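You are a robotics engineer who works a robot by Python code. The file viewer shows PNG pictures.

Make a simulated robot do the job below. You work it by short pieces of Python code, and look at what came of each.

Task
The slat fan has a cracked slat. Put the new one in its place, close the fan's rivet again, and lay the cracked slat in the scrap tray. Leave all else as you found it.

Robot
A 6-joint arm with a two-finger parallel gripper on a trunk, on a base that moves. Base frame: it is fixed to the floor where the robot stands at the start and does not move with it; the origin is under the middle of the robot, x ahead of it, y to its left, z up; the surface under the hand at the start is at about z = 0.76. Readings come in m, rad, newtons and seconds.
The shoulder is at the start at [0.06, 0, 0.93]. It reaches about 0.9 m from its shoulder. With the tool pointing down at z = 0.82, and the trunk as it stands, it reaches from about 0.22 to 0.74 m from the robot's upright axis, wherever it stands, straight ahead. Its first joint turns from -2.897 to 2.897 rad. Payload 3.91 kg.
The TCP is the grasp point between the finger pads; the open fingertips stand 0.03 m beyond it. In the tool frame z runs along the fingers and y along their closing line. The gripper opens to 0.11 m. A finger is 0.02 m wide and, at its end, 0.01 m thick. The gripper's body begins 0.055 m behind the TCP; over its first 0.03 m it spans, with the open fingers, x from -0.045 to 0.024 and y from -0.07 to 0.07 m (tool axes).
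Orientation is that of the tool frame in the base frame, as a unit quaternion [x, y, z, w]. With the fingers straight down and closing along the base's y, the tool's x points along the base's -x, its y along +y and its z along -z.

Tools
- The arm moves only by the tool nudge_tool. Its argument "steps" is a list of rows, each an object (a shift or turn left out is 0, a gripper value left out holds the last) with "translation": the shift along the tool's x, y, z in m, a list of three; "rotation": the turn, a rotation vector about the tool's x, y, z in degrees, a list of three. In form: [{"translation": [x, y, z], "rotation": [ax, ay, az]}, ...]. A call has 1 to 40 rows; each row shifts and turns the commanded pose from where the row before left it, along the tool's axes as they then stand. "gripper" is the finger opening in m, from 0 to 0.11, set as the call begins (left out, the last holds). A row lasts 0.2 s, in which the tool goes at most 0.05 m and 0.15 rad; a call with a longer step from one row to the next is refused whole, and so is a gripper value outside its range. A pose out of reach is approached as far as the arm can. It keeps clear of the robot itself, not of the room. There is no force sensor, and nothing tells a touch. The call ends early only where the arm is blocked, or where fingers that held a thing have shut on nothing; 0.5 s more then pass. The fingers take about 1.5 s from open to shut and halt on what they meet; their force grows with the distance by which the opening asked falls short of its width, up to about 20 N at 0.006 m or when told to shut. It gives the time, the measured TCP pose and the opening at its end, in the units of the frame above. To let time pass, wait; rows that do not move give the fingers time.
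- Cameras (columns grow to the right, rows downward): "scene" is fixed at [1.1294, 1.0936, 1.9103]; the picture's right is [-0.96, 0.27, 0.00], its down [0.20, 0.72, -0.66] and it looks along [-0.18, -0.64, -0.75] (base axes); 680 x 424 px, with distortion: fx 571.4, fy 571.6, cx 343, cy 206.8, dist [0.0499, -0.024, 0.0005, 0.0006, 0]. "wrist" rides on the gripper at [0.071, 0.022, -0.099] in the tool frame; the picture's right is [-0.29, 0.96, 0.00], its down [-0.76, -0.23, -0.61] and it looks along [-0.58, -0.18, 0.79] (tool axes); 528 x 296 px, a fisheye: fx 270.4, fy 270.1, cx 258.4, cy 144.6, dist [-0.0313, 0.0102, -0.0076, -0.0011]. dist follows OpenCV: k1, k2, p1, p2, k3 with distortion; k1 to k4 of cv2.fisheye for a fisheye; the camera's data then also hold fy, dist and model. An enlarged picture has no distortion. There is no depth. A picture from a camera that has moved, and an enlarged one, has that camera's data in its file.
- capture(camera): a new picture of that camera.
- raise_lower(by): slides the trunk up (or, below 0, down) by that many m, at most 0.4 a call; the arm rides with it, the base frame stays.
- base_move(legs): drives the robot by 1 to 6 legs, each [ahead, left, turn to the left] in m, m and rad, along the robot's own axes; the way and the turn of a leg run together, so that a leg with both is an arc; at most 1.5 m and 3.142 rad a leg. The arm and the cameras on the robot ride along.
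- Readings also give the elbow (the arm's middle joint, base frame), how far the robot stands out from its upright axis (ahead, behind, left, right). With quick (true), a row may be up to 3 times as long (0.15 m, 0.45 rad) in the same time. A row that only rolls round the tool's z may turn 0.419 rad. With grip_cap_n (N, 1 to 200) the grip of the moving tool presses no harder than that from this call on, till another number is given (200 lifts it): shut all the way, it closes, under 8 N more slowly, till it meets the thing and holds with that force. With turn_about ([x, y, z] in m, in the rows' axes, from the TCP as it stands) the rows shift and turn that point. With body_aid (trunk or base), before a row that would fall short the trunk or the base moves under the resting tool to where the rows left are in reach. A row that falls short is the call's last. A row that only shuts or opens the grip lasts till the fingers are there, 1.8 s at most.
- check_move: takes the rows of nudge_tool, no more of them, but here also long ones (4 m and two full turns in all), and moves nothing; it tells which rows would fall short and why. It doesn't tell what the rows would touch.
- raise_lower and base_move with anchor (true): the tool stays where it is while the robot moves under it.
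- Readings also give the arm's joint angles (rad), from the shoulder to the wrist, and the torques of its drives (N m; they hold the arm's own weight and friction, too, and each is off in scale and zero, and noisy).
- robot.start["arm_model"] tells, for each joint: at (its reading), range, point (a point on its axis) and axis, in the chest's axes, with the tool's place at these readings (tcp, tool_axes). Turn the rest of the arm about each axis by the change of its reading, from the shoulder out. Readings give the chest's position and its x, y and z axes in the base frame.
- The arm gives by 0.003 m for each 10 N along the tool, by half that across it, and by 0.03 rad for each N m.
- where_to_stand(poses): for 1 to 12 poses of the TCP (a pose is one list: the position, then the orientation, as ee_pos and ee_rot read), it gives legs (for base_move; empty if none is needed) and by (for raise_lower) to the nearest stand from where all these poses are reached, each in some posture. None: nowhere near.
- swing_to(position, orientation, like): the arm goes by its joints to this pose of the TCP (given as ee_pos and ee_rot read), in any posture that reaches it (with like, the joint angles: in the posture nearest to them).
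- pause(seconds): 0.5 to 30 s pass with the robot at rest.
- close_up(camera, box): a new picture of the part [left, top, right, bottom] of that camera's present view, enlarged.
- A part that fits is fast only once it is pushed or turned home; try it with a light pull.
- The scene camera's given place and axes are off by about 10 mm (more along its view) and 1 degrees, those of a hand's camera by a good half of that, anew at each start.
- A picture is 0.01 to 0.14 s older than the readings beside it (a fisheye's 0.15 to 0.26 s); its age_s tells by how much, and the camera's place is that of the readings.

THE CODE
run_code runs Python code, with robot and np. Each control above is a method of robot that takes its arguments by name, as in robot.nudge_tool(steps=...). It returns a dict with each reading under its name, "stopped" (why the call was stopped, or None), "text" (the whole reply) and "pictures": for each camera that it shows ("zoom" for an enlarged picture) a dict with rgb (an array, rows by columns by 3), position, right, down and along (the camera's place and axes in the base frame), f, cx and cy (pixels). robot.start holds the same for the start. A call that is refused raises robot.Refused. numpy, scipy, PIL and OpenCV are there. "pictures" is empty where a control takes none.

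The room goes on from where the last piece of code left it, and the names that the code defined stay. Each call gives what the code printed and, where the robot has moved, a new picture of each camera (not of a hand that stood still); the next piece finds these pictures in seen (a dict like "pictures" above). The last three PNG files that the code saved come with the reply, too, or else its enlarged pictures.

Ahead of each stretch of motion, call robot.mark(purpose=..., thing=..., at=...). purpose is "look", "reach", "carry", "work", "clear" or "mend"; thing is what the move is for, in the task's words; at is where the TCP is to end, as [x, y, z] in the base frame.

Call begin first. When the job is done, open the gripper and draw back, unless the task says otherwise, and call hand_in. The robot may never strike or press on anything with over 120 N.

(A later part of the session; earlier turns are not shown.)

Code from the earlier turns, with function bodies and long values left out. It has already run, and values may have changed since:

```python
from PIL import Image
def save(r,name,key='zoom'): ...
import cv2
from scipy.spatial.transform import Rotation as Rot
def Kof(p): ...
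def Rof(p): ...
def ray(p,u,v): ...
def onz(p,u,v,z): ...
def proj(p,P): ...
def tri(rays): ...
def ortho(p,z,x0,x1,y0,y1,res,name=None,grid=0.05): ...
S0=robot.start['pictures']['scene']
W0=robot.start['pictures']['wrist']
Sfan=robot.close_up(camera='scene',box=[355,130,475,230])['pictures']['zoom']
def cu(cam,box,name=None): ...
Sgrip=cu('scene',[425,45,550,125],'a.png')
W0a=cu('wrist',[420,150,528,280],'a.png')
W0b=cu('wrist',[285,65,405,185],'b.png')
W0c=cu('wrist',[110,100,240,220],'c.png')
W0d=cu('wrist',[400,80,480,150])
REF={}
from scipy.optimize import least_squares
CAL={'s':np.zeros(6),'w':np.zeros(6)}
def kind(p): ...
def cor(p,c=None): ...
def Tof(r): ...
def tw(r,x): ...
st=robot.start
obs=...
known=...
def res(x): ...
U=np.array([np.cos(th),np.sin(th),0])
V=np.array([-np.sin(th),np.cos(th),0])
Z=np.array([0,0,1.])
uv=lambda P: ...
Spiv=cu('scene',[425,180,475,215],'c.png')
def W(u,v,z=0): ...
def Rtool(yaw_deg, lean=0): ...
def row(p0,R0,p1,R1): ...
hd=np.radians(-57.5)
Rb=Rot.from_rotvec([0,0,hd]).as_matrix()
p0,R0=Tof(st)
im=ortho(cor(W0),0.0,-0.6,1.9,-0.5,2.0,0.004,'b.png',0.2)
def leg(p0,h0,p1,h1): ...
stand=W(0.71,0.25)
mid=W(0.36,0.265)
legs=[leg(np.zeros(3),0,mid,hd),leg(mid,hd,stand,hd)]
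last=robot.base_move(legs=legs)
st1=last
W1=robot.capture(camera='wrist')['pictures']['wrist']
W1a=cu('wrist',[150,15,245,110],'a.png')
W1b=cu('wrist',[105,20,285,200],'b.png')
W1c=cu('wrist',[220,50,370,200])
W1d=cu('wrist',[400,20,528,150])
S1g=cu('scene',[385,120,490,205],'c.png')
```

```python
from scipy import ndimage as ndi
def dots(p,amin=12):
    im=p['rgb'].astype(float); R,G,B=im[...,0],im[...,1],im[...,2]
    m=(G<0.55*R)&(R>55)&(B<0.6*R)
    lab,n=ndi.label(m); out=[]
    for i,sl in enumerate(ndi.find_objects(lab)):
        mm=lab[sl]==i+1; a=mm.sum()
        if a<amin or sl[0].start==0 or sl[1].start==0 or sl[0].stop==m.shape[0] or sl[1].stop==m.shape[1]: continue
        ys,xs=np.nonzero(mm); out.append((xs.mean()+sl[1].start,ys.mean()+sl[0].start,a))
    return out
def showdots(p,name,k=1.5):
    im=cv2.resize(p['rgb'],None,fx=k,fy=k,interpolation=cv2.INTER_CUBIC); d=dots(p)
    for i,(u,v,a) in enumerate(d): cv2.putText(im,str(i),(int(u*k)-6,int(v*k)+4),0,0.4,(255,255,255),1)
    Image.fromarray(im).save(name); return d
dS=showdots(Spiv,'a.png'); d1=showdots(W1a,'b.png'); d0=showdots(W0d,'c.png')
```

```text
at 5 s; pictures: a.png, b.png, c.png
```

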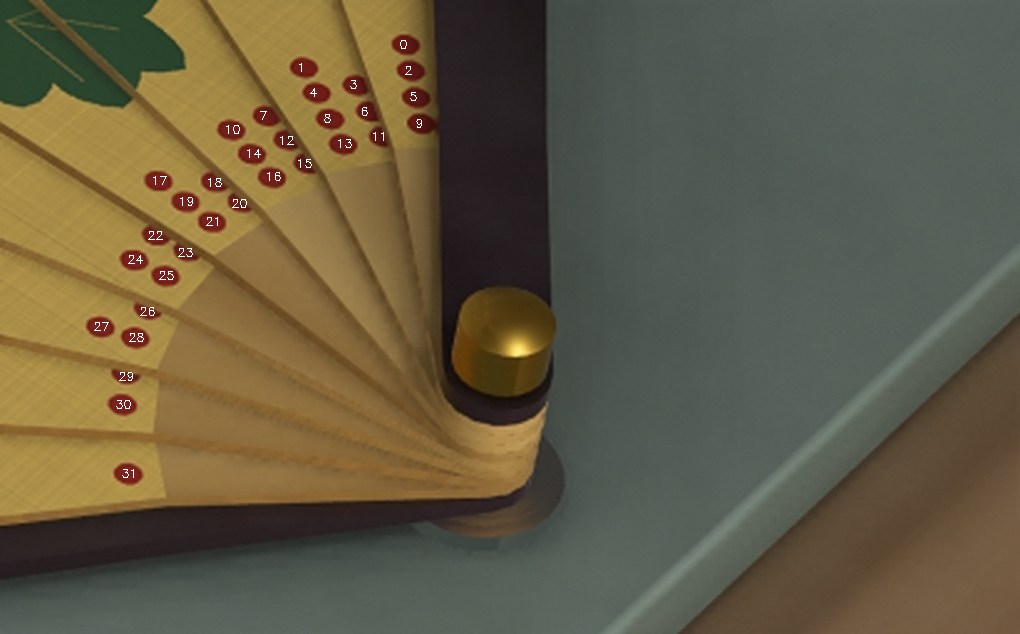

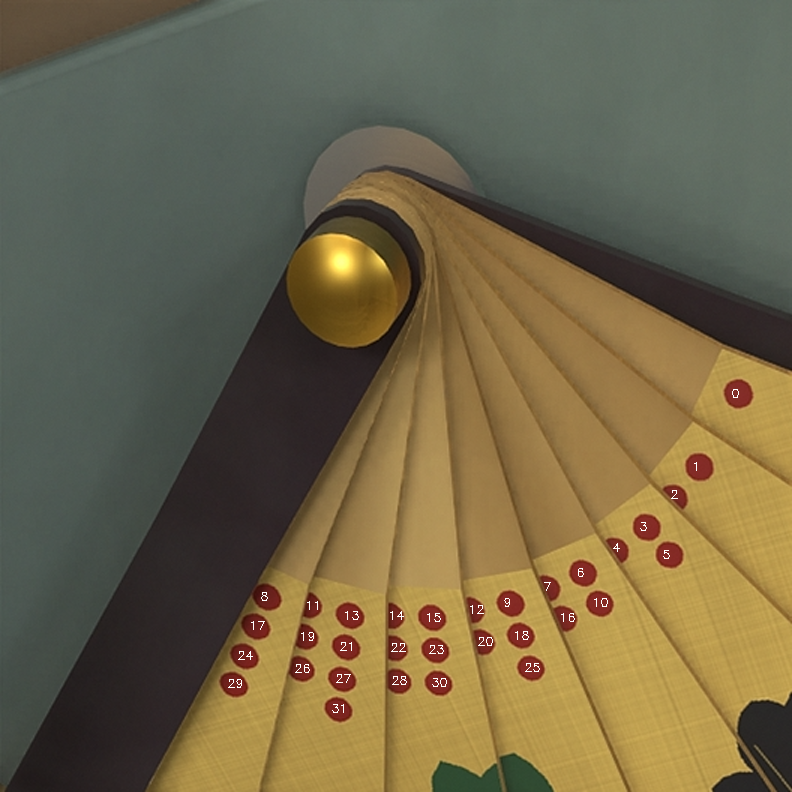

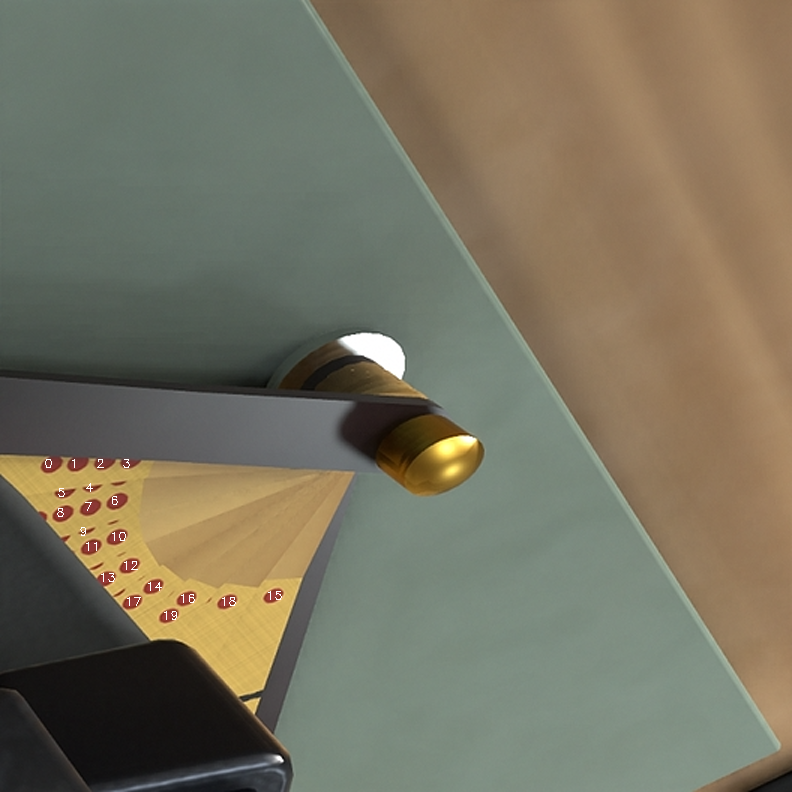

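```python
mS=dict(d1_0=31,d2_0=30,d3_0=28,d3_1=27,d4_0=25,d4_1=24,d5_0=21,d5_1=19,d5_2=17,d6_0=16,d6_1=14,d6_2=10,d7_0=13,d7_1=8,d7_2=4,d7_3=1,d8_1=5,d8_2=2,d8_3=0)
m1=dict(d1_0=0,d2_0=1,d3_0=3,d3_1=5,d4_0=6,d4_1=10,d5_0=9,d5_1=18,d5_2=25,d6_0=15,d6_1=23,d6_2=30,d7_0=13,d7_1=21,d7_2=27,d7_3=31,d8_1=17,d8_2=24,d8_3=29)
m0=dict(d1_0=15,d2_0=18,d3_0=16,d3_1=19,d4_0=14,d4_1=17,d5_0=12,d6_0=10,d6_1=11,d7_0=6,d7_1=7,d7_2=8)
for p,d,m in ((Spiv,dS,mS),(W1a,d1,m1),(W0d,d0,m0)):
    for n,i in m.items(): obs.setdefault(n,[]).append((p,d[i][0],d[i][1]))
obs['cap']=[(Spiv,338,215),(W0d,299,309.5),(W1a,228,193)]
obs['white'].append((W1b,322,418))
obs['matc2'].append((W0d,520,498))
Smat=REF['mat']
Image.fromarray(Smat['rgb']).resize((1360,846),Image.BICUBIC).save('a.png'); Image.fromarray(W1d['rgb']).save('b.png')
W1e=cu('wrist',[30,40,110,120],'c.png')
```

```text
at 5 s; pictures: a.png, b.png, c.png
```

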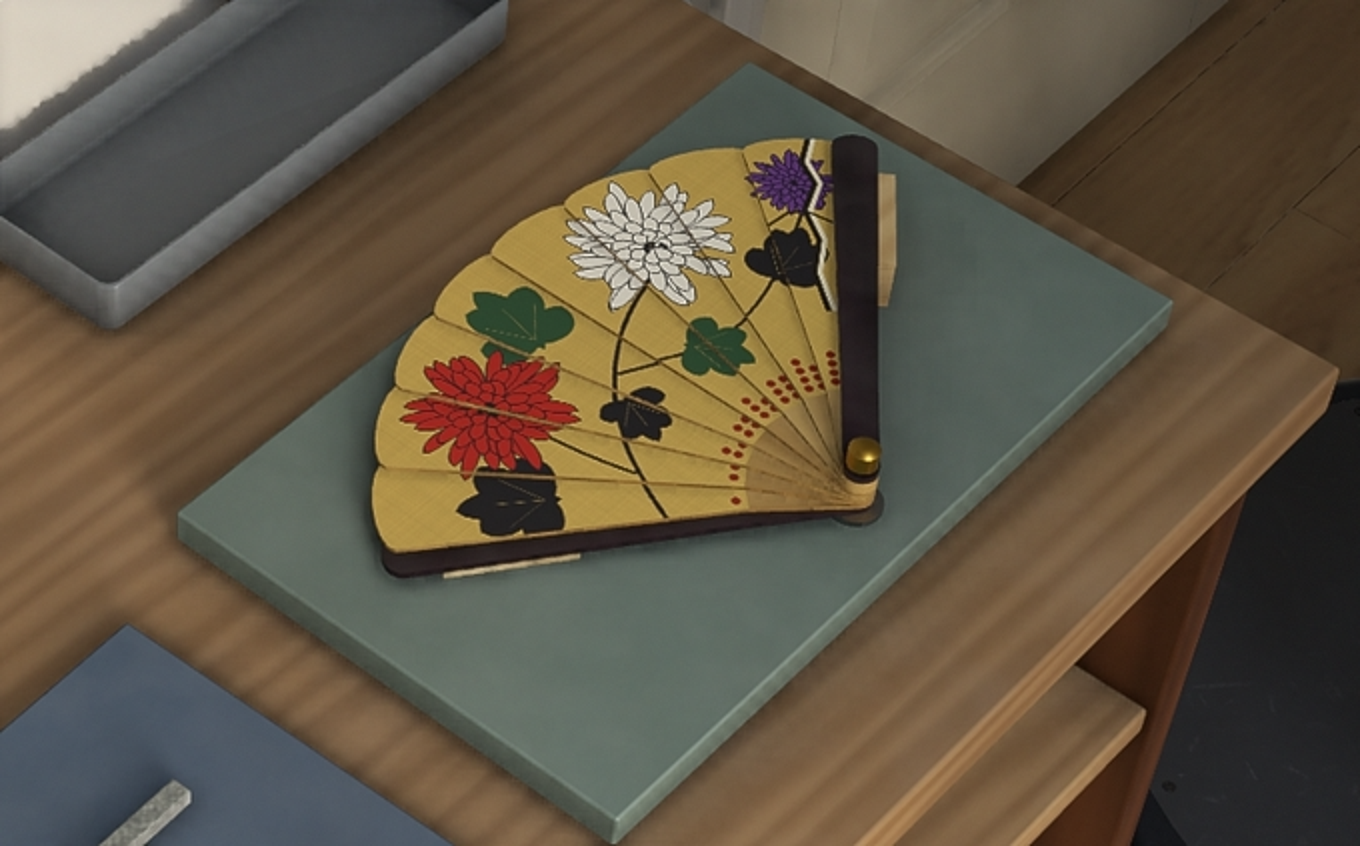

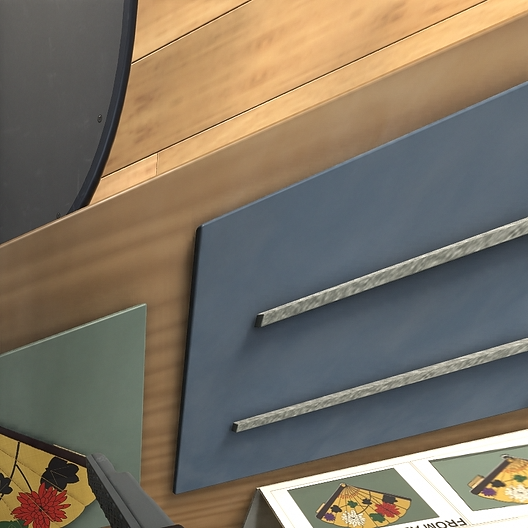

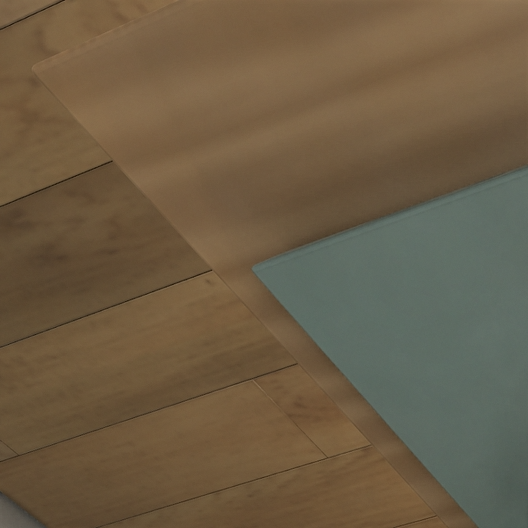

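```python
obs['matc2']=[(Smat,307,411),(W0d,520,498),(W1d,146.5,304.5)]
obs['matc3']=[(Smat,585.5,150.5),(W1e,252,267)]
obs['tabc']=[(Smat,668.5,185.5),(W1e,32,67)]
obs['railA'].append((W1d,262.5,320)); obs['railB']=[(Smat,91,393),(W0a,207,84),(W1d,237,426.5)]
obs['bluec'].append((W1d,201,226)); obs['bluec2']=[(Smat,63,312.5),(W1d,176,493.5)]
known+= [(S1g,225,349,tw(st1,[0,0.06,0.03])),(S1g,369,225,tw(st1,[0,-0.055,0.03]))]
def pid(p): return tuple(np.round(p['position'],4))+tuple(np.round(p['along'],4))
PTS={}; PN={}
def corn(p):
    if p.get('cor'): return p
    return cor(p,CAL[kind(p)]+PN.get(pid(p),0))
from scipy.sparse import lil_matrix
def BA(sp=0.0005,sr=0.0012,verbose=True,kw=8):
    names=[n for n in obs if len({pid(o[0]) for o in obs[n]})>1]
    ids=sorted({pid(o[0]) for n in names for o in obs[n] if kind(o[0])=='w'})
    pics={}
    for j,n in enumerate(names):
        for p,u,v in obs[n]:
            e=pics.setdefault(id(p),[p,[],[],[]]); e[1].append(j); e[2].append((u,v)); e[3].append((0.5 if n[0]=='d' else 1.2))
    N=len(ids)
    def res(x):
        c={'s':x[:6],'w':x[6:12]}; E=x[12:12+6*N].reshape(-1,6); P=x[12+6*N:].reshape(-1,3); r=[]
        for p,js,uvs,sg in pics.values():
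            cc=c[kind(p)]+(E[ids.index(pid(p))] if kind(p)=='w' else 0)
            r.append(((proj(cor(p,cc),P[js])-np.array(uvs))/np.array(sg)[:,None]).ravel())
        for p,u,v,Q in known: r.append((proj(cor(p,c[kind(p)]),Q)[0]-[u,v])/(4 if kind(p)=='s' else kw))
        r+= [x[:3]/0.012,x[3:6]/0.012,x[6:9]/0.007,x[9:12]/0.006,(E[:,:3]/sr).ravel(),(E[:,3:]/sp).ravel()]
        zs=[P[names.index(n),2] for n in ('matc','matc2','matc3')]; r.append(np.diff(zs)/0.0005)
        return np.concatenate(r)
    x0=np.r_[CAL['s'],CAL['w'],np.concatenate([PN.get(i,np.zeros(6)) for i in ids]),np.concatenate([PTS[n] if n in PTS else tri([ray(cor(o[0]),o[1],o[2]) for o in obs[n]])[0] for n in names])]
    s=least_squares(res,x0,loss='soft_l1',f_scale=2,x_scale=0.001)
    CAL['s']=s.x[:6];CAL['w']=s.x[6:12]
    for i,e in zip(ids,s.x[12:12+6*N].reshape(-1,6)): PN[i]=e
    for n,Q in zip(names,s.x[12+6*N:].reshape(-1,3)): PTS[n]=Q
    if verbose:
        sd=np.sqrt(np.diag(np.linalg.inv(s.jac.T@s.jac)))
        print('cost',s.cost,'n',len(s.fun),len(x0),'max',np.abs(s.fun).max()); print(CAL); print('sd',sd[:12])
        for i in ids: print(np.array(i[:3]),PN[i])
        print('sd pt',sd[12+6*N+3*names.index('d7_0'):][:3])
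BA()
for n,Q in PTS.items(): print(n,Q)
```

```text
cost 23.017475417976012 n 198 114 max 2.5650628492022065
{'s': array([ 0.0061, -0.0075, -0.0095, -0.009 , -0.0054, -0.0242]), 'w': array([-0.001 , -0.0029, -0.0004,  0.0032, -0.0001, -0.0142])}
sd [0.0039 0.0037 0.0036 0.0059 0.0057 0.0071 0.0036 0.0024 0.0028 0.0009 0.0009 0.0015]
[ 0.3897 -0.0374  1.0473] [ 0.0003 -0.0001  0.0001  0.0002 -0.      0.    ]
[0.6491 0.2448 1.0475] [-0.0006 -0.0004 -0.0001 -0.0007  0.0004 -0.0002]
sd pt [0.0008 0.0009 0.0013]
cap [0.6003 0.1693 0.8135]
matc [ 0.5393 -0.1214  0.776 ]
white [0.6385 0.0109 0.797 ]
railA [0.8689 0.3251 0.7717]
railB [0.9236 0.2419 0.7735]
bluec [0.7776 0.3602 0.7622]
newhole [1.1121 0.5577 0.7755]
matc2 [0.7583 0.306  0.7761]
d1_0 [0.6531 0.1605 0.7857]
d2_0 [0.6499 0.1488 0.7876]
d3_0 [0.6441 0.1381 0.7896]
d3_1 [0.6484 0.1348 0.7897]
d4_0 [0.6361 0.129  0.7916]
d4_1 [0.6395 0.1248 0.7917]
d5_0 [0.6263 0.122  0.7936]
d5_1 [0.6286 0.1171 0.7937]
d5_2 [0.6311 0.112  0.7938]
d6_0 [0.6151 0.1173 0.7957]
d6_1 [0.6162 0.112  0.7958]
d6_2 [0.6175 0.1065 0.7958]
d7_0 [0.6031 0.1153 0.7977]
d7_1 [0.6031 0.1099 0.7978]
d7_2 [0.603  0.1042 0.7979]
d7_3 [0.603  0.0987 0.7978]
d8_1 [0.5898 0.1108 0.8   ]
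d8_2 [0.5884 0.1052 0.7999]
d8_3 [0.5872 0.1    0.8001]
matc3 [0.409  0.087  0.7762]
tabc [0.3417 0.13   0.7565]
bluec2 [0.9237 0.1446 0.7647]
at 5 s; pictures: none, as the robot has not moved
```

```python
from scipy.spatial.transform import Slerp
g0=onz(corn(W1b),274,105,0.803); g1=onz(corn(Sfan),480,72,0.803); print(g1, np.degrees(np.arctan2(*(PTS['cap']-g1)[1::-1])), np.linalg.norm((PTS['cap']-g1)[:2]))
def fl(P): return [float(a) for a in P]
LOG=[]
def send(poses,gripper=None,hold=0,**kw):
    global last
    p,R=Tof(last); rows=[]
    for q,Q in poses: rows.append(row(p,R,q,Q)); p,R=q,Q
    rows+=[{'translation':[0,0,0]}]*hold
    if gripper is not None: kw['gripper']=gripper
    last=robot.nudge_tool(steps=rows,**kw); LOG.append(last)
    pm,Rm=Tof(last)
    print('t',last['time_s'],'rows',len(rows),'pos',pm,'err mm',(pm-p)*1000,'rot err',Rot.from_matrix(R.T@Rm).as_rotvec(),'grip',last['grip_width'],'stop',last['stopped'],'\n  tq',last['joint torques'],'trunk',last['chest position'][2])
    return last
def line(P,R=None,step=0.03,rstep=0.11,start=None,ease=True):
    p0,R0=Tof(last) if start is None else start
    R=R0 if R is None else R; P=np.array(P,float)
    rv=Rot.from_matrix(R0.T@R).as_rotvec()
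    n=int(max(1,np.ceil(max(np.linalg.norm(P-p0)/step,np.linalg.norm(rv)/rstep))))
    out=[]
    for i in range(1,n+1):
        t=i/n
        if ease: t=0.5*t+0.5*(3*t*t-2*t**3)
        out.append((p0+(P-p0)*t,R0@Rot.from_rotvec(rv*t).as_matrix()))
    return out
YG=69.3
tgt=np.array([0.6003,0.1693,0.875])
robot.mark(purpose='reach',thing="the fan's rivet cap",at=fl(tgt))
send(line(tgt,Rtool(YG)),gripper=0.034)
st2=last
W2=robot.capture(camera='wrist')['pictures']['wrist']
def cuw(P,half,name=None,ref=None):
    ref=last['pictures'].get('wrist') if ref is None else ref
    if ref is None: ref=robot.capture(camera='wrist')['pictures']['wrist']
    u,v=proj(cor(ref),P)[0]; u=min(max(u,half),528-half); v=min(max(v,half),296-half)
    return cu('wrist',[u-half,v-half,u+half,v+half],name)
def cus(P,half,name=None):
    u,v=proj(cor(S0),P)[0]; v=min(v,424-half)
    return cu('scene',[u-half*1.6,v-half,u+half*1.6,v+half],name)
W2a=cuw(PTS['cap'],55,'a.png'); W2b=cuw(PTS['d5_0'],60,'b.png'); S2=cus(PTS['cap']+[0,0,0.02],22,'c.png')
```

```text
[ 0.5241 -0.0306  0.803 ] 69.14374818335067 0.21399702135126852
t 7.0 rows 9 pos [0.5992 0.1669 0.876 ] err mm [-1.1 -2.4  1. ] rot err [-0.0044 -0.0006 -0.0014] grip 0.0338 stop None 
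  tq [-1.34, -11.34, -0.25, -6.99, 0.09, 0.03, 0.04] trunk 0.9294
at 7 s; pictures: scene, wrist, a.png, b.png, c.png
```

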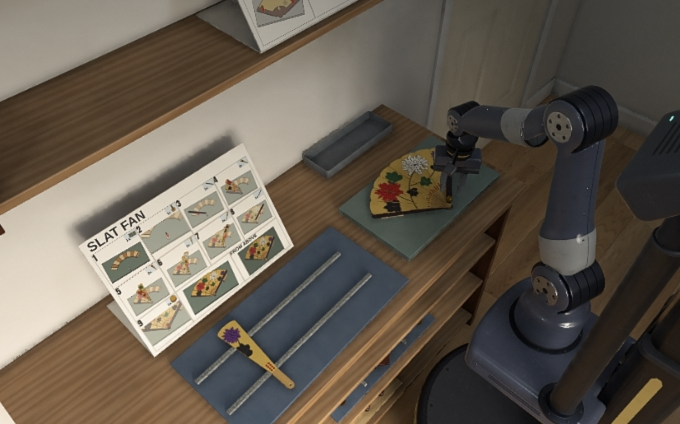

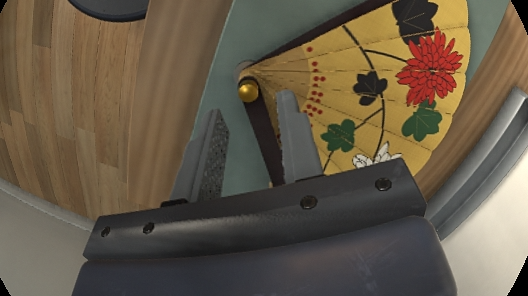

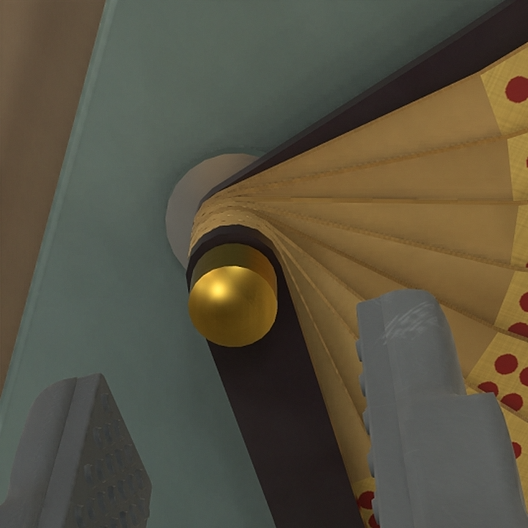

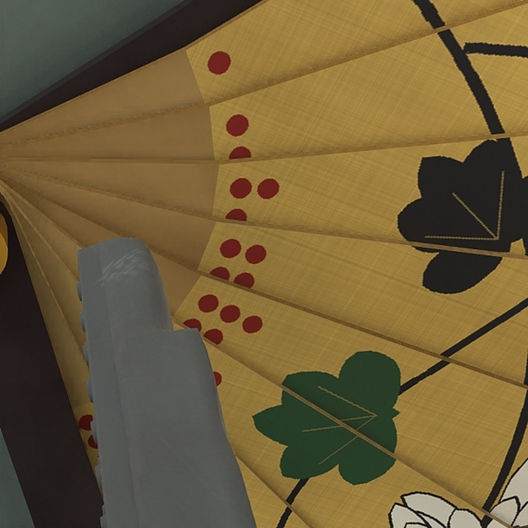

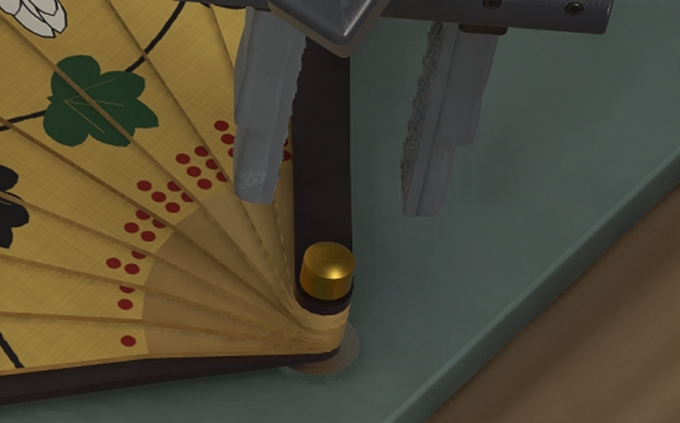

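```python
def gray(p):
    if 'g' not in p: p['g']=cv2.cvtColor(p['rgb'],cv2.COLOR_RGB2GRAY).astype(np.float32)
    return p['g']
def patch(p,pc,P,n,res):
    a=np.arange(-n,n+1)*res; X,Y=np.meshgrid(P[0]+a,P[1]+a)
    Q=np.c_[X.ravel(),Y.ravel(),np.full(X.size,P[2])]
    if ((Q-pc['position'])@pc['along']).min()<0.02: return None
    q=proj(pc,Q).astype(np.float32); h,w=p['rgb'].shape[:2]
    if q.min()<0 or q[:,0].max()>w-1 or q[:,1].max()>h-1: return None
    return cv2.GaussianBlur(cv2.remap(gray(p),q[:,0].reshape(X.shape),q[:,1].reshape(X.shape),cv2.INTER_CUBIC),(0,0),1.2)
RES=0.00015; TPL={}
def match(p,pc,n,search=20,thr=0.88):
    T=TPL[n]; k=T.shape[0]//2; I=patch(p,pc,PTS[n],k+search,RES)
    if I is None: return None
    C=cv2.matchTemplate(I,T,cv2.TM_CCOEFF_NORMED); j,i=np.unravel_index(C.argmax(),C.shape)
    if C[j,i]<thr or min(i,j)==0 or max(i,j)==2*search: return None
    di=0.5*(C[j,i-1]-C[j,i+1])/(C[j,i-1]-2*C[j,i]+C[j,i+1]); dj=0.5*(C[j-1,i]-C[j+1,i])/(C[j-1,i]-2*C[j,i]+C[j+1,i])
    return proj(pc,PTS[n]+np.array([i+di-search,j+dj-search,0])*RES)[0]
piv=PTS['cap'].copy()
angs=[np.degrees(np.arctan2(*(PTS['d%d_%d'%(k,0 if k<8 else 1)]-piv)[1::-1])) for k in range(1,9)]; print(angs)
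W2c=cuw([0.72,0.09,0.79],60); W2d=cuw([0.74,0.15,0.786],55); W2e=cuw([0.67,0.05,0.795],55)
# features on slats 1..7, away from their edges
cnt=0
for ref in (W1b,W1c):
    pc=corn(ref)
    for u,v in cv2.goodFeaturesToTrack(cv2.GaussianBlur(gray(ref),(0,0),1.2),500,0.04,9)[:,0]:
        P=onz(pc,u,v,0.792)
        for it in range(2):
            a=np.degrees(np.arctan2(*(P-piv)[1::-1])); r=np.linalg.norm((P-piv)[:2])
            k=int(np.argmin(np.abs(np.array(angs)-1.5-a))); P=onz(pc,u,v,0.7857+0.00203*k)
        if k>6 or r<0.08 or r>0.195 or abs(np.radians(angs[k]-1.5-a))*r>r*np.radians(6.3)-0.0045: continue
        if any(np.linalg.norm(P-PTS[m])<0.012 for m in TPL): continue
        T=patch(ref,pc,P,22,RES)
        if T is None or T.std()<12: continue
        n='df%d'%cnt; cnt+=1; TPL[n]=T; PTS[n]=P; obs[n]=[(ref,u,v)]
for n in m1: TPL[n]=patch(W1a,corn(W1a),onz(corn(W1a),*d1[m1[n]][:2],PTS[n][2]),19,RES)
def addobs(pics,search=20):
    c=0
    for n in TPL:
        for p in pics:
            if pid(p) in {pid(o[0]) for o in obs[n]}: continue
            q=match(p,corn(p),n,search if n[1]=='f' else min(search,17))
            if q is not None: obs[n].append((p,*q)); c+=1
    return c
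print(cnt,addobs([REF['fanL'],REF['fanR']]),addobs([W0b]),addobs([W2a,W2b,W2c,W2d,W2e]))
for n in list(TPL):
    if len(obs[n])<2: del TPL[n],obs[n],PTS[n]
obs['cap'].append((W2a,233,306.5))
import time; t=time.time(); BA(sp=0.0008,sr=0.002); print(time.time()-t)
print(PTS['cap'],PTS['d8_2'],PTS['d7_2'],PTS['d1_0'],PTS['matc2'])
```

```text
[np.float64(-9.474047871124712), np.float64(-22.481477614138253), np.float64(-35.45404155073009), np.float64(-48.36329398226455), np.float64(-61.26544194956355), np.float64(-74.16061686492496), np.float64(-87.05423390896892), np.float64(-100.21568094423029)]
48 46 10 0
cost 30.53516258021432 n 410 258 max 5.42935173743833
{'s': array([ 0.0078, -0.0047, -0.0142, -0.0075, -0.0039, -0.0083]), 'w': array([ 0.0018,  0.0002, -0.0029,  0.0034, -0.0001, -0.0146])}
sd [0.0029 0.0034 0.0036 0.0055 0.0042 0.0067 0.0033 0.0027 0.0031 0.0008 0.0008 0.0015]
[ 0.3897 -0.0374  1.0473] [-0.0001  0.      0.0005  0.0004  0.0001 -0.0002]
[0.6436 0.228  0.9746] [ 0.0008  0.0014  0.0003  0.0016 -0.0007 -0.0001]
[0.6491 0.2448 1.0475] [-0.0006 -0.0015 -0.0009 -0.0043  0.0007 -0.0003]
sd pt [0.0008 0.0008 0.0013]
9.678714275360107
[0.5974 0.1696 0.8158] [0.5858 0.1059 0.8022] [0.6003 0.105  0.8001] [0.6498 0.1611 0.7881] [0.7536 0.3058 0.7788]
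at 7 s; pictures: 051_zoom.png, 053_zoom.png, 055_zoom.png
```

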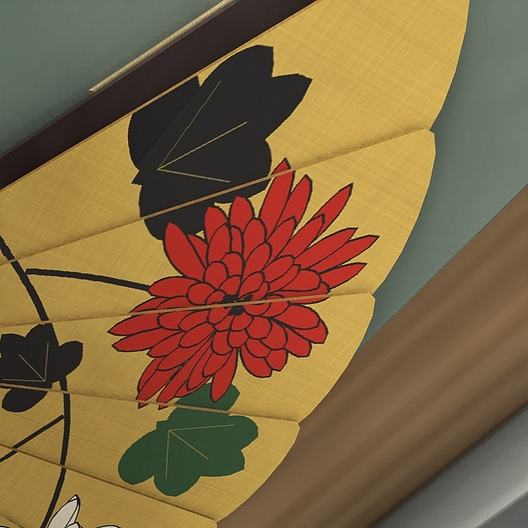

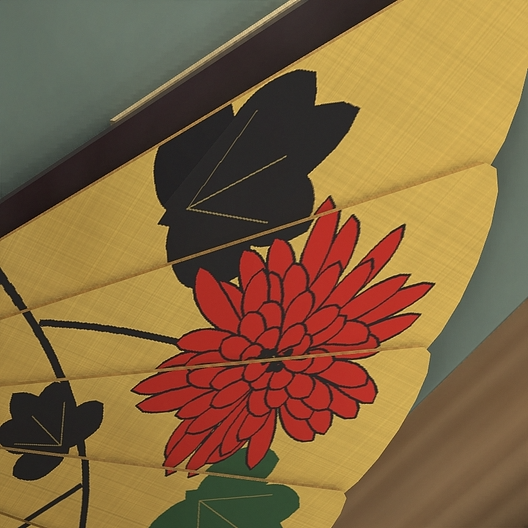

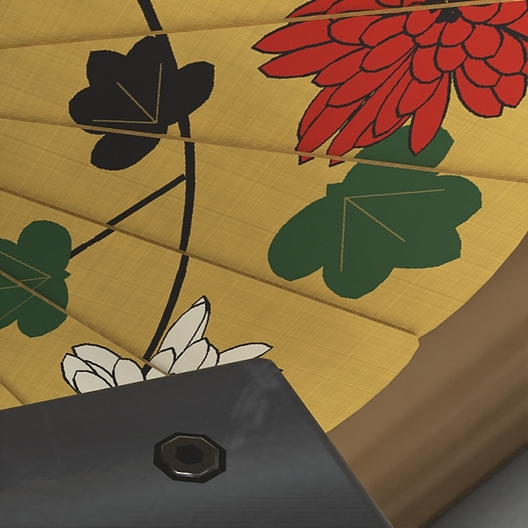

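```python
print(addobs([W2a,W2b,W2c,W2d,W2e]))
BA(sp=0.001,sr=0.002)
print(PTS['cap'],PTS['d8_2'],PTS['d7_2'],PTS['d1_0'],PTS['matc2'])
print(st1['text']);print(st2['text'])
a=st1['pictures'].get('wrist')
if a is not None: print(cv2.phaseCorrelate(gray(a)[20:130,170:340].copy(),gray(W1)[20:130,170:340].copy()),a['position'],W1['position'])
a=st2['pictures'].get('wrist')
if a is not None: print(cv2.phaseCorrelate(gray(a)[10:140,320:460].copy(),gray(W2)[10:140,320:460].copy()),a['position'],W2['position'])
```

```text
41
cost 31.366599942253565 n 492 258 max 4.858240390610841
{'s': array([ 0.0085, -0.0056, -0.0131, -0.0058, -0.0033, -0.0069]), 'w': array([ 0.0004,  0.0001, -0.003 ,  0.0034, -0.0003, -0.0146])}
sd [0.0024 0.0029 0.0032 0.0048 0.0036 0.0068 0.0022 0.0026 0.0031 0.0008 0.0007 0.0015]
[ 0.3897 -0.0374  1.0473] [ 0.0002 -0.0006  0.0004  0.0003 -0.0002  0.    ]
[0.6436 0.228  0.9746] [ 0.0001  0.0013 -0.0003  0.0022 -0.0002 -0.0013]
[0.6491 0.2448 1.0475] [-0.0004 -0.0009 -0.0002 -0.0049  0.0007  0.0002]
sd pt [0.0008 0.0009 0.0013]
[0.5973 0.169  0.8155] [0.5856 0.1055 0.8019] [0.6001 0.1046 0.7999] [0.6496 0.1606 0.7879] [0.7534 0.3052 0.7785]
time_s: 4.7
ee_pos: [0.6687, 0.1724, 0.948]
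ee_rot: [0.48, 0.877, 0.0, -0.002]
grip_width: 0.1099
joint angles: [0.148, 0.34, 0.0, 1.534, -0.002, 1.267, -0.148]
joint torques: [-0.34, -11.36, -0.24, -8.08, 0.1, 0.02, -0.01]
elbow: [0.5394, 0.4551, 1.283]
trunk travel left (down, up): [-0.37, 0.22]
robot x, y, heading: [0.4691, 0.5924, -1.004]
stands out: [0.506, 0.296, 0.296, 0.296]
chest position: [0.4708, 0.5921, 0.9302]
chest axes: [[0.5385, -0.8426, -0.0007], [0.8426, 0.5385, -0.0018], [0.0018, 0.0004, 1.0]]
time_s: 7.0
ee_pos: [0.5992, 0.1669, 0.876]
ee_rot: [0.822, 0.569, 0.001, 0.002]
grip_width: 0.0338
joint angles: [0.319, 0.393, 0.0, 1.712, 0.003, 1.035, 0.607]
joint torques: [-1.34, -11.34, -0.25, -6.99, 0.09, 0.03, 0.04]
elbow: [0.528, 0.4335, 1.2734]
joints allow a turn about the tool's z of: [2.269, -3.491]
trunk travel left (down, up): [-0.37, 0.22]
robot x, y, heading: [0.4691, 0.5924, -1.004]
stands out: [0.486, 0.296, 0.296, 0.296]
chest position: [0.4695, 0.5918, 0.9294]
chest axes: [[0.5385, -0.8426, -0.0005], [0.8426, 0.5385, -0.0002], [0.0004, -0.0003, 1.0]]
at 7 s; pictures: none, as the robot has not moved
```

```python
import inspect
LOOSE={pid(W1a):6.0,pid(W0):1.5}
def BA(sp=0.0006,sr=0.0015,verbose=True,kw=10):
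    names=[n for n in obs if len({pid(o[0]) for o in obs[n]})>1]
    ids=list(dict.fromkeys(pid(o[0]) for n in names for o in obs[n] if kind(o[0])=='w'))
    pics={}
    for j,n in enumerate(names):
        for p,u,v in obs[n]:
            e=pics.setdefault(id(p),[p,[],[],[]]); e[1].append(j); e[2].append((u,v)); e[3].append((0.35 if n[0]=='d' else 1.2))
    N=len(ids); L=np.array([LOOSE.get(i,1.0) for i in ids])[:,None]
    pl=[(p,kind(p),ids.index(pid(p)) if kind(p)=='w' else None,js,np.array(uvs),np.array(sg)[:,None]) for p,js,uvs,sg in pics.values()]
    def res(x):
        c={'s':x[:6],'w':x[6:12]}; E=x[12:12+6*N].reshape(-1,6); P=x[12+6*N:].reshape(-1,3); r=[]
        for p,k,i,js,uvs,sg in pl:
            r.append(((proj(cor(p,c[k]+(E[i] if k=='w' else 0)),P[js])-uvs)/sg).ravel())
        for p,u,v,Q in known: r.append((proj(cor(p,c[kind(p)]),Q)[0]-[u,v])/(4 if kind(p)=='s' else kw))
        r+= [x[:3]/0.012,x[3:6]/0.012,x[6:9]/0.007,x[9:12]/[0.006,0.006,0.01],(E[:,:3]/sr/np.sqrt(L)).ravel(),(E[:,3:]/sp/L).ravel()]
        zs=[P[names.index(n),2] for n in ('matc','matc2','matc3')]; r.append(np.diff(zs)/0.0004)
        return np.concatenate(r)
    x0=np.r_[CAL['s'],CAL['w'],np.concatenate([PN.get(i,np.zeros(6)) for i in ids]),np.concatenate([PTS[n] if n in PTS else tri([ray(corn(o[0]),o[1],o[2]) for o in obs[n]])[0] for n in names])]
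    s=least_squares(res,x0,loss='soft_l1',f_scale=2,x_scale=0.001,max_nfev=15)
    CAL['s']=s.x[:6];CAL['w']=s.x[6:12]
    for i,e in zip(ids,s.x[12:12+6*N].reshape(-1,6)): PN[i]=e
    for n,Q in zip(names,s.x[12+6*N:].reshape(-1,3)): PTS[n]=Q
    if verbose:
        sd=np.sqrt(np.diag(np.linalg.inv(s.jac.T@s.jac)))
        print('cost',s.cost,'n',len(s.fun),len(x0),'max',np.abs(s.fun).max()); print(CAL); print('sd',sd[:12])
        for i in ids: print(np.array(i[:3]),PN[i])
BA()
print(PTS['cap'],PTS['d8_2'],PTS['d7_2'],PTS['d1_0'],PTS['matc2'])
W2L=cuw(tw(st2,[0.003,-0.019,0.028]),26,'a.png'); W2R=cuw(tw(st2,[0.003,0.02,0.028]),26,'b.png'); S2f=cus(tw(st2,[0,0,0.028]),9,'c.png')
print(S2f['f'],W2L['f'])
for p in (W2L,W2R,S2f): print(proj(corn(p),[tw(st2,[sx*0.009,sy*0.0169,0.03]) for sy in (-1,1) for sx in (1,-1)]).round(1).tolist())
```

```text
cost 27.886834462454672 n 492 258 max 1.9446930680731347
{'s': array([ 0.0085, -0.005 , -0.013 , -0.005 , -0.0041, -0.0014]), 'w': array([ 0.0007, -0.0004, -0.0029,  0.0045, -0.    , -0.0151])}
sd [0.0022 0.003  0.0033 0.005  0.0034 0.0068 0.0021 0.0027 0.0033 0.0009 0.0008 0.0015]
[ 0.3897 -0.0374  1.0473] [ 0.0005 -0.0007  0.0004 -0.     -0.0005  0.0003]
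[0.6491 0.2448 1.0475] [-0.0006 -0.0005 -0.     -0.007   0.0005  0.001 ]
[0.6436 0.228  0.9746] [-0.0003  0.001  -0.0003  0.0007  0.0003 -0.0004]
[0.5965 0.1689 0.8163] [0.5848 0.1056 0.8027] [0.5993 0.1047 0.8008] [0.6486 0.1605 0.7887] [0.752  0.3044 0.7794]
8948.3 1969.7
[[259.2, 185.3], [335.4, 358.1], [658.8, 77.3], [712.7, 263.1]]
[[-210.1, 306.6], [-133.9, 479.4], [189.5, 198.6], [243.4, 384.4]]
[[442.2, 266.8], [439.0, 188.8], [236.1, 250.2], [234.6, 172.4]]
at 7 s; pictures: a.png, b.png, c.png
```

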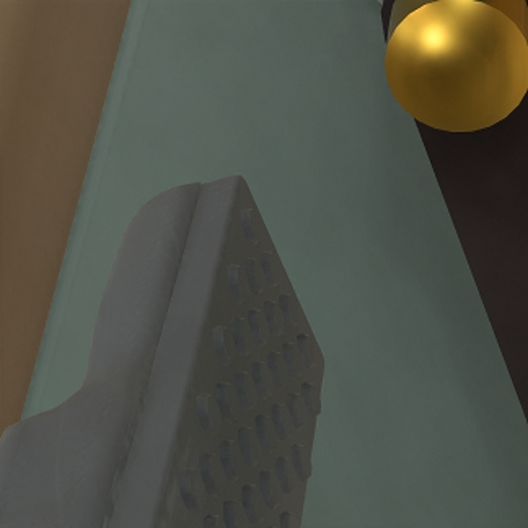

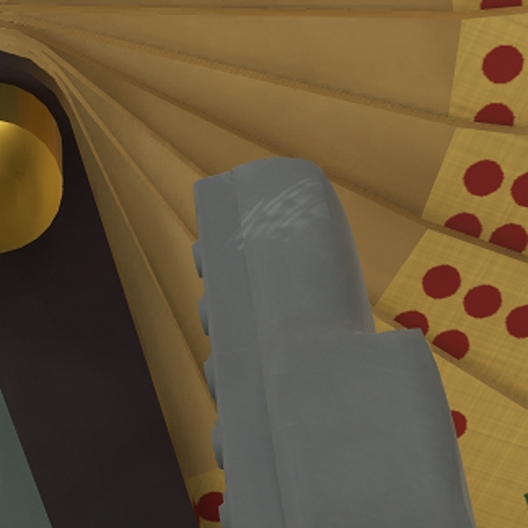

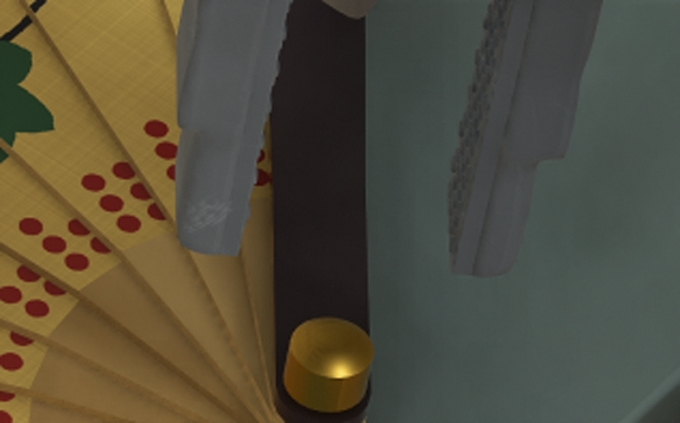

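```python
hw=0.0097
known=[(Sgrip,299,392,tw(st,[0,0.06,0.03])),(Sgrip,208,258,tw(st,[0,-0.056,0.03])),
 (W0b,218,92,tw(st,[hw,0.0557,0.03])),(W0b,230,208,tw(st,[-hw,0.0557,0.03])),
 (W0c,256,129,tw(st,[hw,-0.0557,0.03])),(W0c,306,208,tw(st,[-hw,-0.0557,0.03])),
 (W2L,243,175,tw(st2,[hw,-0.0176,0.03])),(W2L,325,358,tw(st2,[-hw,-0.0176,0.03])),(W2R,193,181,tw(st2,[hw,0.0176,0.03]))]
obs['tipL']=[(W2L,243,175),(S2f,451,273)]; obs['tipR']=[(W2R,193,181),(S2f,239,256)]
BA(kw=2)
for p,u,v,Q in known: print((proj(cor(p),Q)[0]-[u,v]).round(1),end=' ')
# nominal mount
def orth(R): a,_,b=np.linalg.svd(R); return a@b
Ms=[(Tof(r)[1].T@orth(Rof(p)),Tof(r)[1].T@(p['position']-Tof(r)[0])) for r,p in ((st,W0),(st1,W1),(st2,W2))]
MR=orth(sum(m[0] for m in Ms)); Mt=np.mean([m[1] for m in Ms],0); print([m[1] for m in Ms])
def toolpose(pc):
    R=orth(Rof(pc))@MR.T; return pc['position']-R@Mt,R
def intool(pc,P): p,R=toolpose(pc); return R.T@(P-p)
pc=corn(W2a)
for n in ('tipL','tipR','cap'): print(n,PTS[n],intool(pc,PTS[n]))
print(PTS['d8_2'],PTS['d7_2'],PTS['d1_0'],PTS['matc2'],PTS['railA'],PTS['railB'],PTS['newhole'],PTS['tabc'])
print(toolpose(pc)[0],st2['ee_pos'])
```

```text
cost 78.12310383179597 n 502 264 max 4.9763771962761325
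{'s': array([ 0.0093, -0.0035, -0.0155, -0.0062, -0.0027,  0.0052]), 'w': array([ 0.0002, -0.0004, -0.0055,  0.0054,  0.0003, -0.0138])}
sd [0.0021 0.0028 0.0027 0.0046 0.0033 0.0051 0.0021 0.0025 0.0026 0.0004 0.0004 0.0009]
[ 0.3897 -0.0374  1.0473] [ 0.0008 -0.0008  0.0008 -0.0003 -0.0007  0.0006]
[0.6491 0.2448 1.0475] [ 0.001  -0.0007  0.0003 -0.0082  0.0003  0.001 ]
[0.6436 0.228  0.9746] [-0.0002  0.0009 -0.0002  0.0001  0.0001 -0.0006]
[-1.3 -1.7] [ 2.  -1.2] [-9.9 -6. ] [ -8.9 -10. ] [-9.4 -5.5] [-8.5 -2.4] [2.  0.8] [3.4 6.2] [4.6 2.5] [array([ 0.0714,  0.022 , -0.0985]), array([ 0.0719,  0.0223, -0.0993]), array([ 0.0728,  0.0205, -0.0986])]
tipL [0.5858 0.1818 0.8451] [ 0.002  -0.0245  0.0423]
tipR [0.6191 0.1698 0.8458] [0.0023 0.0109 0.0417]
cap [0.5963 0.1682 0.8159] [-0.0072 -0.01    0.0714]
[0.5847 0.1052 0.8026] [0.5992 0.1043 0.8006] [0.6482 0.1599 0.7885] [0.751  0.3035 0.779 ] [0.8602 0.3232 0.7742] [0.9138 0.2415 0.7763] [1.0978 0.5519 0.7779] [0.342  0.1285 0.7607]
[0.6079 0.1714 0.8874] [0.5992, 0.1669, 0.876]
at 7 s; pictures: none, as the robot has not moved
```

```python
def nomtool(p):
    R=orth(Rof(p))@MR.T; return np.array(p['position'])-R@Mt,R
def tw2(p,x): a,R=nomtool(p); return a+R@np.array(x)
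def toolpose(pc):
    c=CAL['w']; R0=orth(Rof(pc))@Rot.from_rotvec(c[:3]).as_matrix().T; o=pc['position']-R0@c[3:]
    R=R0@MR.T; return o-R@Mt,R
known=[(Sgrip,299,392,tw2(W0,[0,0.06,0.03])),(Sgrip,208,258,tw2(W0,[0,-0.056,0.03])),
 (W0b,218,92,tw2(W0,[hw,0.0557,0.03])),(W0b,230,208,tw2(W0,[-hw,0.0557,0.03])),
 (W0c,256,129,tw2(W0,[hw,-0.0557,0.03])),(W0c,306,208,tw2(W0,[-hw,-0.0557,0.03])),
 (W2L,243,175,tw2(W2,[hw,-0.0176,0.03])),(W2L,325,358,tw2(W2,[-hw,-0.0176,0.03])),(W2R,193,181,tw2(W2,[hw,0.0176,0.03]))]
BA(kw=2)
for p,u,v,Q in known: print((proj(cor(p),Q)[0]-[u,v]).round(1),end=' ')
pc=corn(W2a); print()
for n in ('tipL','tipR','cap'): print(n,PTS[n],intool(pc,PTS[n]))
print(PTS['d8_2'],PTS['d7_2'],PTS['d1_0'],PTS['matc2'],PTS['railA'],PTS['railB'],PTS['newhole'],PTS['tabc'])
print(toolpose(pc)[0],nomtool(W2)[0],st2['ee_pos'])
def circ(C,r,n=72): a=np.linspace(0,2*np.pi,n); return np.array(C)+np.c_[r*np.cos(a),r*np.sin(a),0*a]
def over(p,curves,name,k=2,pc=None,crop=None,gain=1):
    pc=corn(p) if pc is None else pc
    im=cv2.resize(np.clip(255*(p['rgb']/255.)**(1/gain),0,255).astype(np.uint8),None,fx=k,fy=k,interpolation=cv2.INTER_CUBIC)
    cols=[(0,255,255),(255,0,255),(0,255,0),(255,60,60),(90,90,255),(255,255,255)]
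    for i,c in enumerate(curves):
        q=(proj(pc,c)+0.5)*k-0.5
        for a in q: cv2.circle(im,(int(round(a[0])),int(round(a[1]))),1,cols[i%6],-1)
    if crop: im=im[int(crop[1]*k):int(crop[3]*k),int(crop[0]*k):int(crop[2]*k)]
    if name: Image.fromarray(im).save(name)
    return im
W2p=cuw(PTS['cap']-[0,0,0.008],25); S2p=cus(PTS['cap']-[0,0,0.008],9)
C=PTS['cap']; cs=[circ(C,0.0075,40),circ(C-[0,0,0.009],0.0075,40),circ([C[0],C[1],PTS['d8_2'][2]],0.008,40)]
over(W2p,cs,'a.png',gain=1.6); over(S2p,cs,'b.png',gain=1.6,k=3,crop=(200,80,480,360));
```

```text
cost 37.4732302755898 n 502 264 max 4.3772939959679515
{'s': array([ 0.009 , -0.0061, -0.0171, -0.0025, -0.0017, -0.0007]), 'w': array([ 0.0006,  0.0021, -0.0071,  0.004 , -0.0001, -0.0141])}
sd [0.0021 0.0026 0.0023 0.0043 0.0032 0.0046 0.0021 0.0022 0.0021 0.0004 0.0004 0.0004]
[ 0.3897 -0.0374  1.0473] [ 0.0005 -0.0008  0.0006 -0.0001 -0.0007  0.0006]
[0.6491 0.2448 1.0475] [ 0.0005 -0.0009  0.0001 -0.0073 -0.0002  0.0004]
[0.6436 0.228  0.9746] [-0.0001  0.0008 -0.0004  0.0002  0.0001 -0.0004]
[-2.7 -0.8] [ 1.4 -0.1] [-0.8 -0.1] [-0.8 -5. ] [ 0.9 -2.1] [0.8 0.5] [-1.  -1.6] [-0.2  3.6] [1.3 1.4] 
tipL [0.5851 0.1826 0.8444] [ 0.0087 -0.0181  0.0316]
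tipR [0.6186 0.1707 0.8451] [0.0093 0.0174 0.0311]
cap [0.5957 0.1689 0.8152] [-0.0003 -0.0036  0.0609]
[0.5843 0.1056 0.8017] [0.5988 0.1048 0.7997] [0.6479 0.1608 0.7876] [0.7507 0.3052 0.7782] [0.8602 0.3253 0.7735] [0.9142 0.2434 0.7756] [1.098  0.5555 0.7775] [0.3407 0.1285 0.7596]
[0.5988 0.1681 0.8761] [0.5985 0.1681 0.8756] [0.5992, 0.1669, 0.876]
at 7 s; pictures: a.png, b.png
```

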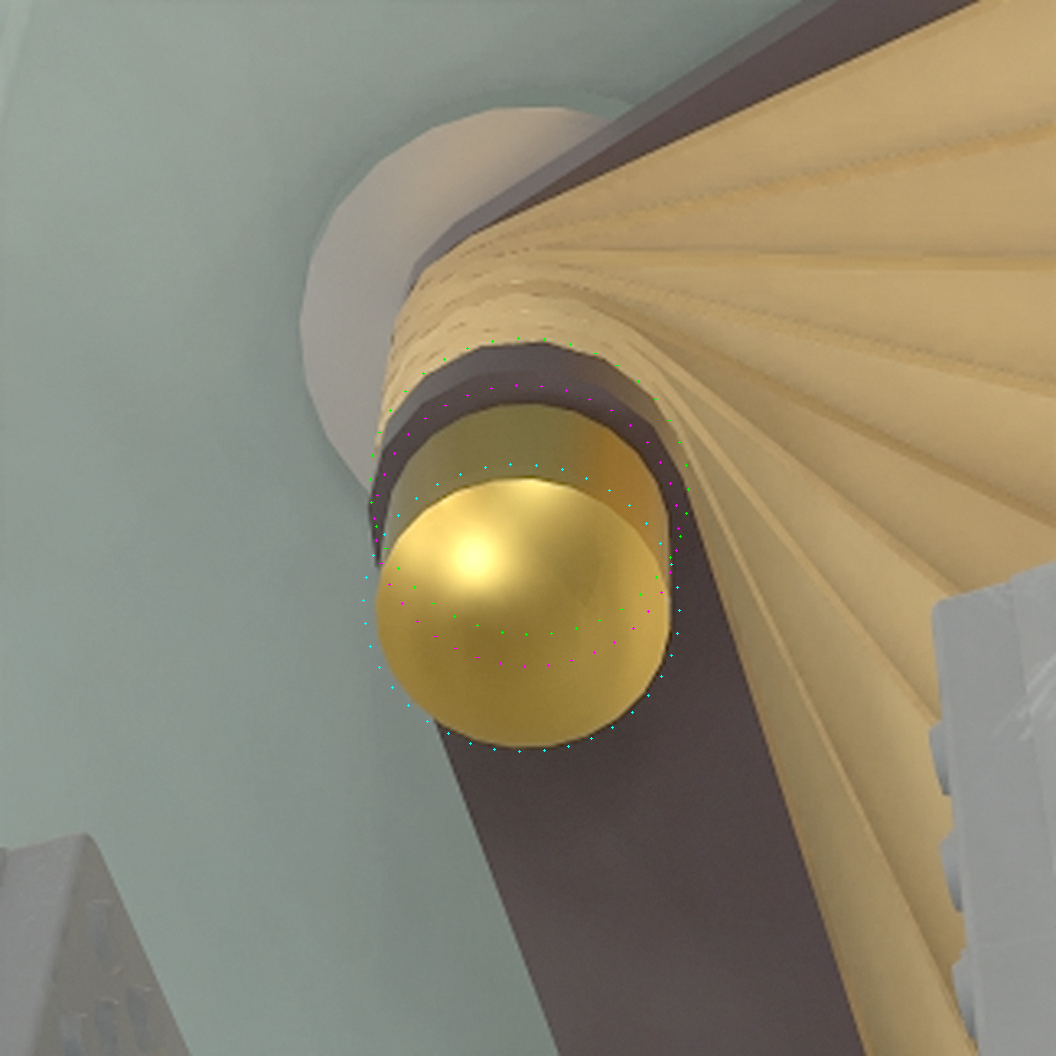

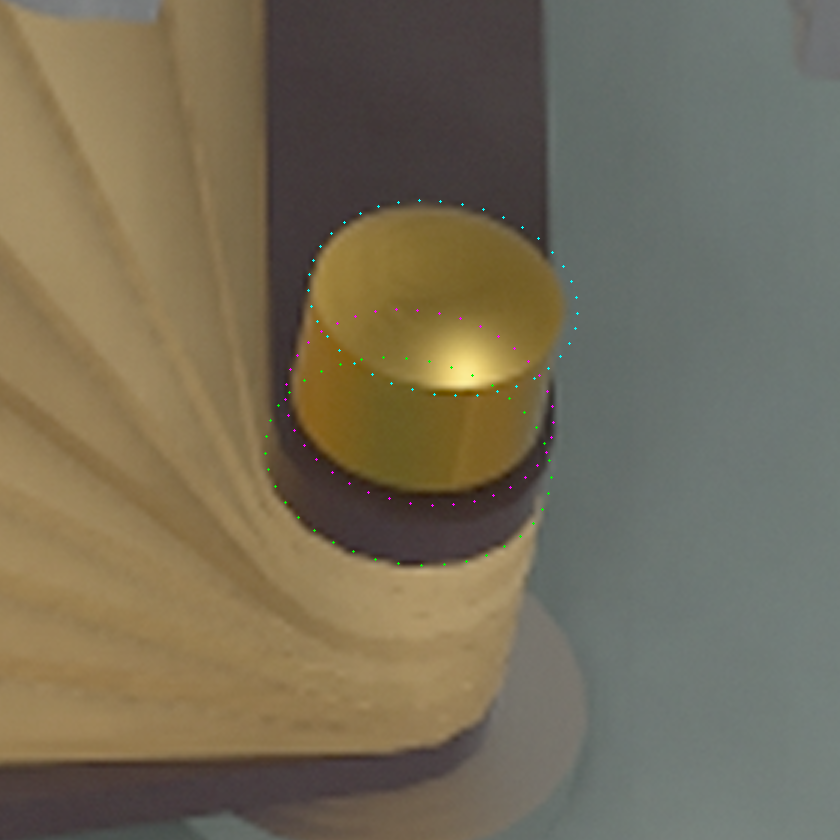

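```python
CUR=toolpose(corn(W2a)); WP=W2; HIST=[]
def send(poses,gripper=None,hold=1,**kw):
    global last,CUR,WP
    p,R=CUR; rows=[]
    for q,Q in poses: rows.append(row(p,R,q,Q)); p,R=q,Q
    rows+=[{'translation':[0,0,0]}]*hold
    if gripper is not None: kw['gripper']=gripper
    last=robot.nudge_tool(steps=rows,**kw)
    WP=robot.capture(camera='wrist')['pictures']['wrist']; CUR=nomtool(WP); HIST.append((last,WP))
    pm,Rm=CUR
    print('t',last['time_s'],'rows',len(rows),'pos',pm,'ee',last['ee_pos'],'err mm',((pm-p)*1000).round(1),'rot err',Rot.from_matrix(R.T@Rm).as_rotvec(),'grip',last['grip_width'],'stop',last['stopped'],'\n  tq',last['joint torques'],'trunk',last['chest position'][2])
    return last
def line(P,R=None,step=0.03,rstep=0.11,start=None,ease=True):
    p0,R0=CUR if start is None else start
    R=R0 if R is None else R; P=np.array(P,float)
    rv=Rot.from_matrix(R0.T@R).as_rotvec()
    n=int(max(1,np.ceil(max(np.linalg.norm(P-p0)/step,np.linalg.norm(rv)/rstep))))
    out=[]
    for i in range(1,n+1):
        t=i/n
        if ease: t=0.5*t+0.5*(3*t*t-2*t**3)
        out.append((p0+(P-p0)*t,R0@Rot.from_rotvec(rv*t).as_matrix()))
    return out
def cuw(P,half,name=None):
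    u,v=proj(cor(WP),P)[0]; u=min(max(u,half),528-half); v=min(max(v,half),296-half)
    return cu('wrist',[u-half,v-half,u+half,v+half],name)
def locate(extra=(),setcur=True,skip=('d8',),keep=True):
    # the wrist camera's true place against the fan's painted pattern
    global CUR
    pics=list(extra)+[cuw(PTS['d4_0'],50),cuw([0.72,0.10,0.79],55),cuw([0.66,0.05,0.795],55)]
    i=pid(WP); PN.setdefault(i,np.zeros(6)); 
    for it in range(2):
        O=[]
        for n in TPL:
            if n[:2] in skip: continue
            for p in pics:
                q=match(p,corn(p),n,(30 if n[1]=='f' else 17) if it==0 else 8)
                if q is not None: O.append((n,p,q)); break
        if len(O)<5: print('locate: too few',len(O)); return None
        def res(e): return np.r_[np.concatenate([(proj(cor(p,CAL['w']+e),PTS[n])[0]-q)/0.5 for n,p,q in O]),e[:3]/0.002,e[3:]/0.001]
        s=least_squares(res,PN[i],loss='soft_l1',x_scale=0.001); PN[i]=s.x
    if keep:
        for k,(n,p,q) in enumerate(O):
            if np.abs(s.fun[2*k:2*k+2]).max()<5 and i not in {pid(o[0]) for o in obs[n]}: obs[n].append((p,*q))
    T=toolpose(corn(WP)); print('locate n',len(O),'rms',np.sqrt(np.mean(s.fun[:-6]**2)).round(2),'e',s.x,'tcp',T[0],'d mm',((T[0]-nomtool(WP)[0])*1000).round(2),'yaw',np.degrees(np.arctan2(T[1][1,0],T[1][0,0])).round(2),'zaxis',T[1][:,2])
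    if setcur: CUR=T
    return T
def tl(x): return CUR[0]+CUR[1]@np.array(x)
PIV=np.array([0.5957,0.1687,0]); CAPREF=(W2p,S2p)
tgt=PIV+[0,0,0.8388]
robot.mark(purpose='reach',thing="the fan's rivet cap",at=fl(tgt))
send(line(tgt,Rtool(YG),step=0.009))
locate()
print(intool(corn(WP),PIV+[0,0,0.8152]))
W3=cuw(PIV+[0,0,0.81],50,'a.png'); S3=cus(PIV+[0,0,0.81],11,'b.png')
```

```text
t 8.5 rows 6 pos [0.5957 0.1684 0.8386] ee [0.5969, 0.1695, 0.8392] err mm [-0.  -0.3 -0.2] rot err [ 0.0054 -0.0016 -0.0016] grip 0.0338 stop None 
  tq [-0.75, -13.34, -0.17, -6.46, 0.16, 0.06, 0.0] trunk 0.9295
locate n 37 rms 0.28 e [ 0.0019 -0.001   0.001  -0.0009 -0.0002 -0.0005] tcp [0.5953 0.1697 0.8388] d mm [-0.39  1.23  0.12] yaw 69.31 zaxis [-0.0046  0.002  -1.    ]
[-0.0008  0.0008  0.0236]
at 8 s; pictures: scene, wrist, a.png, b.png
```

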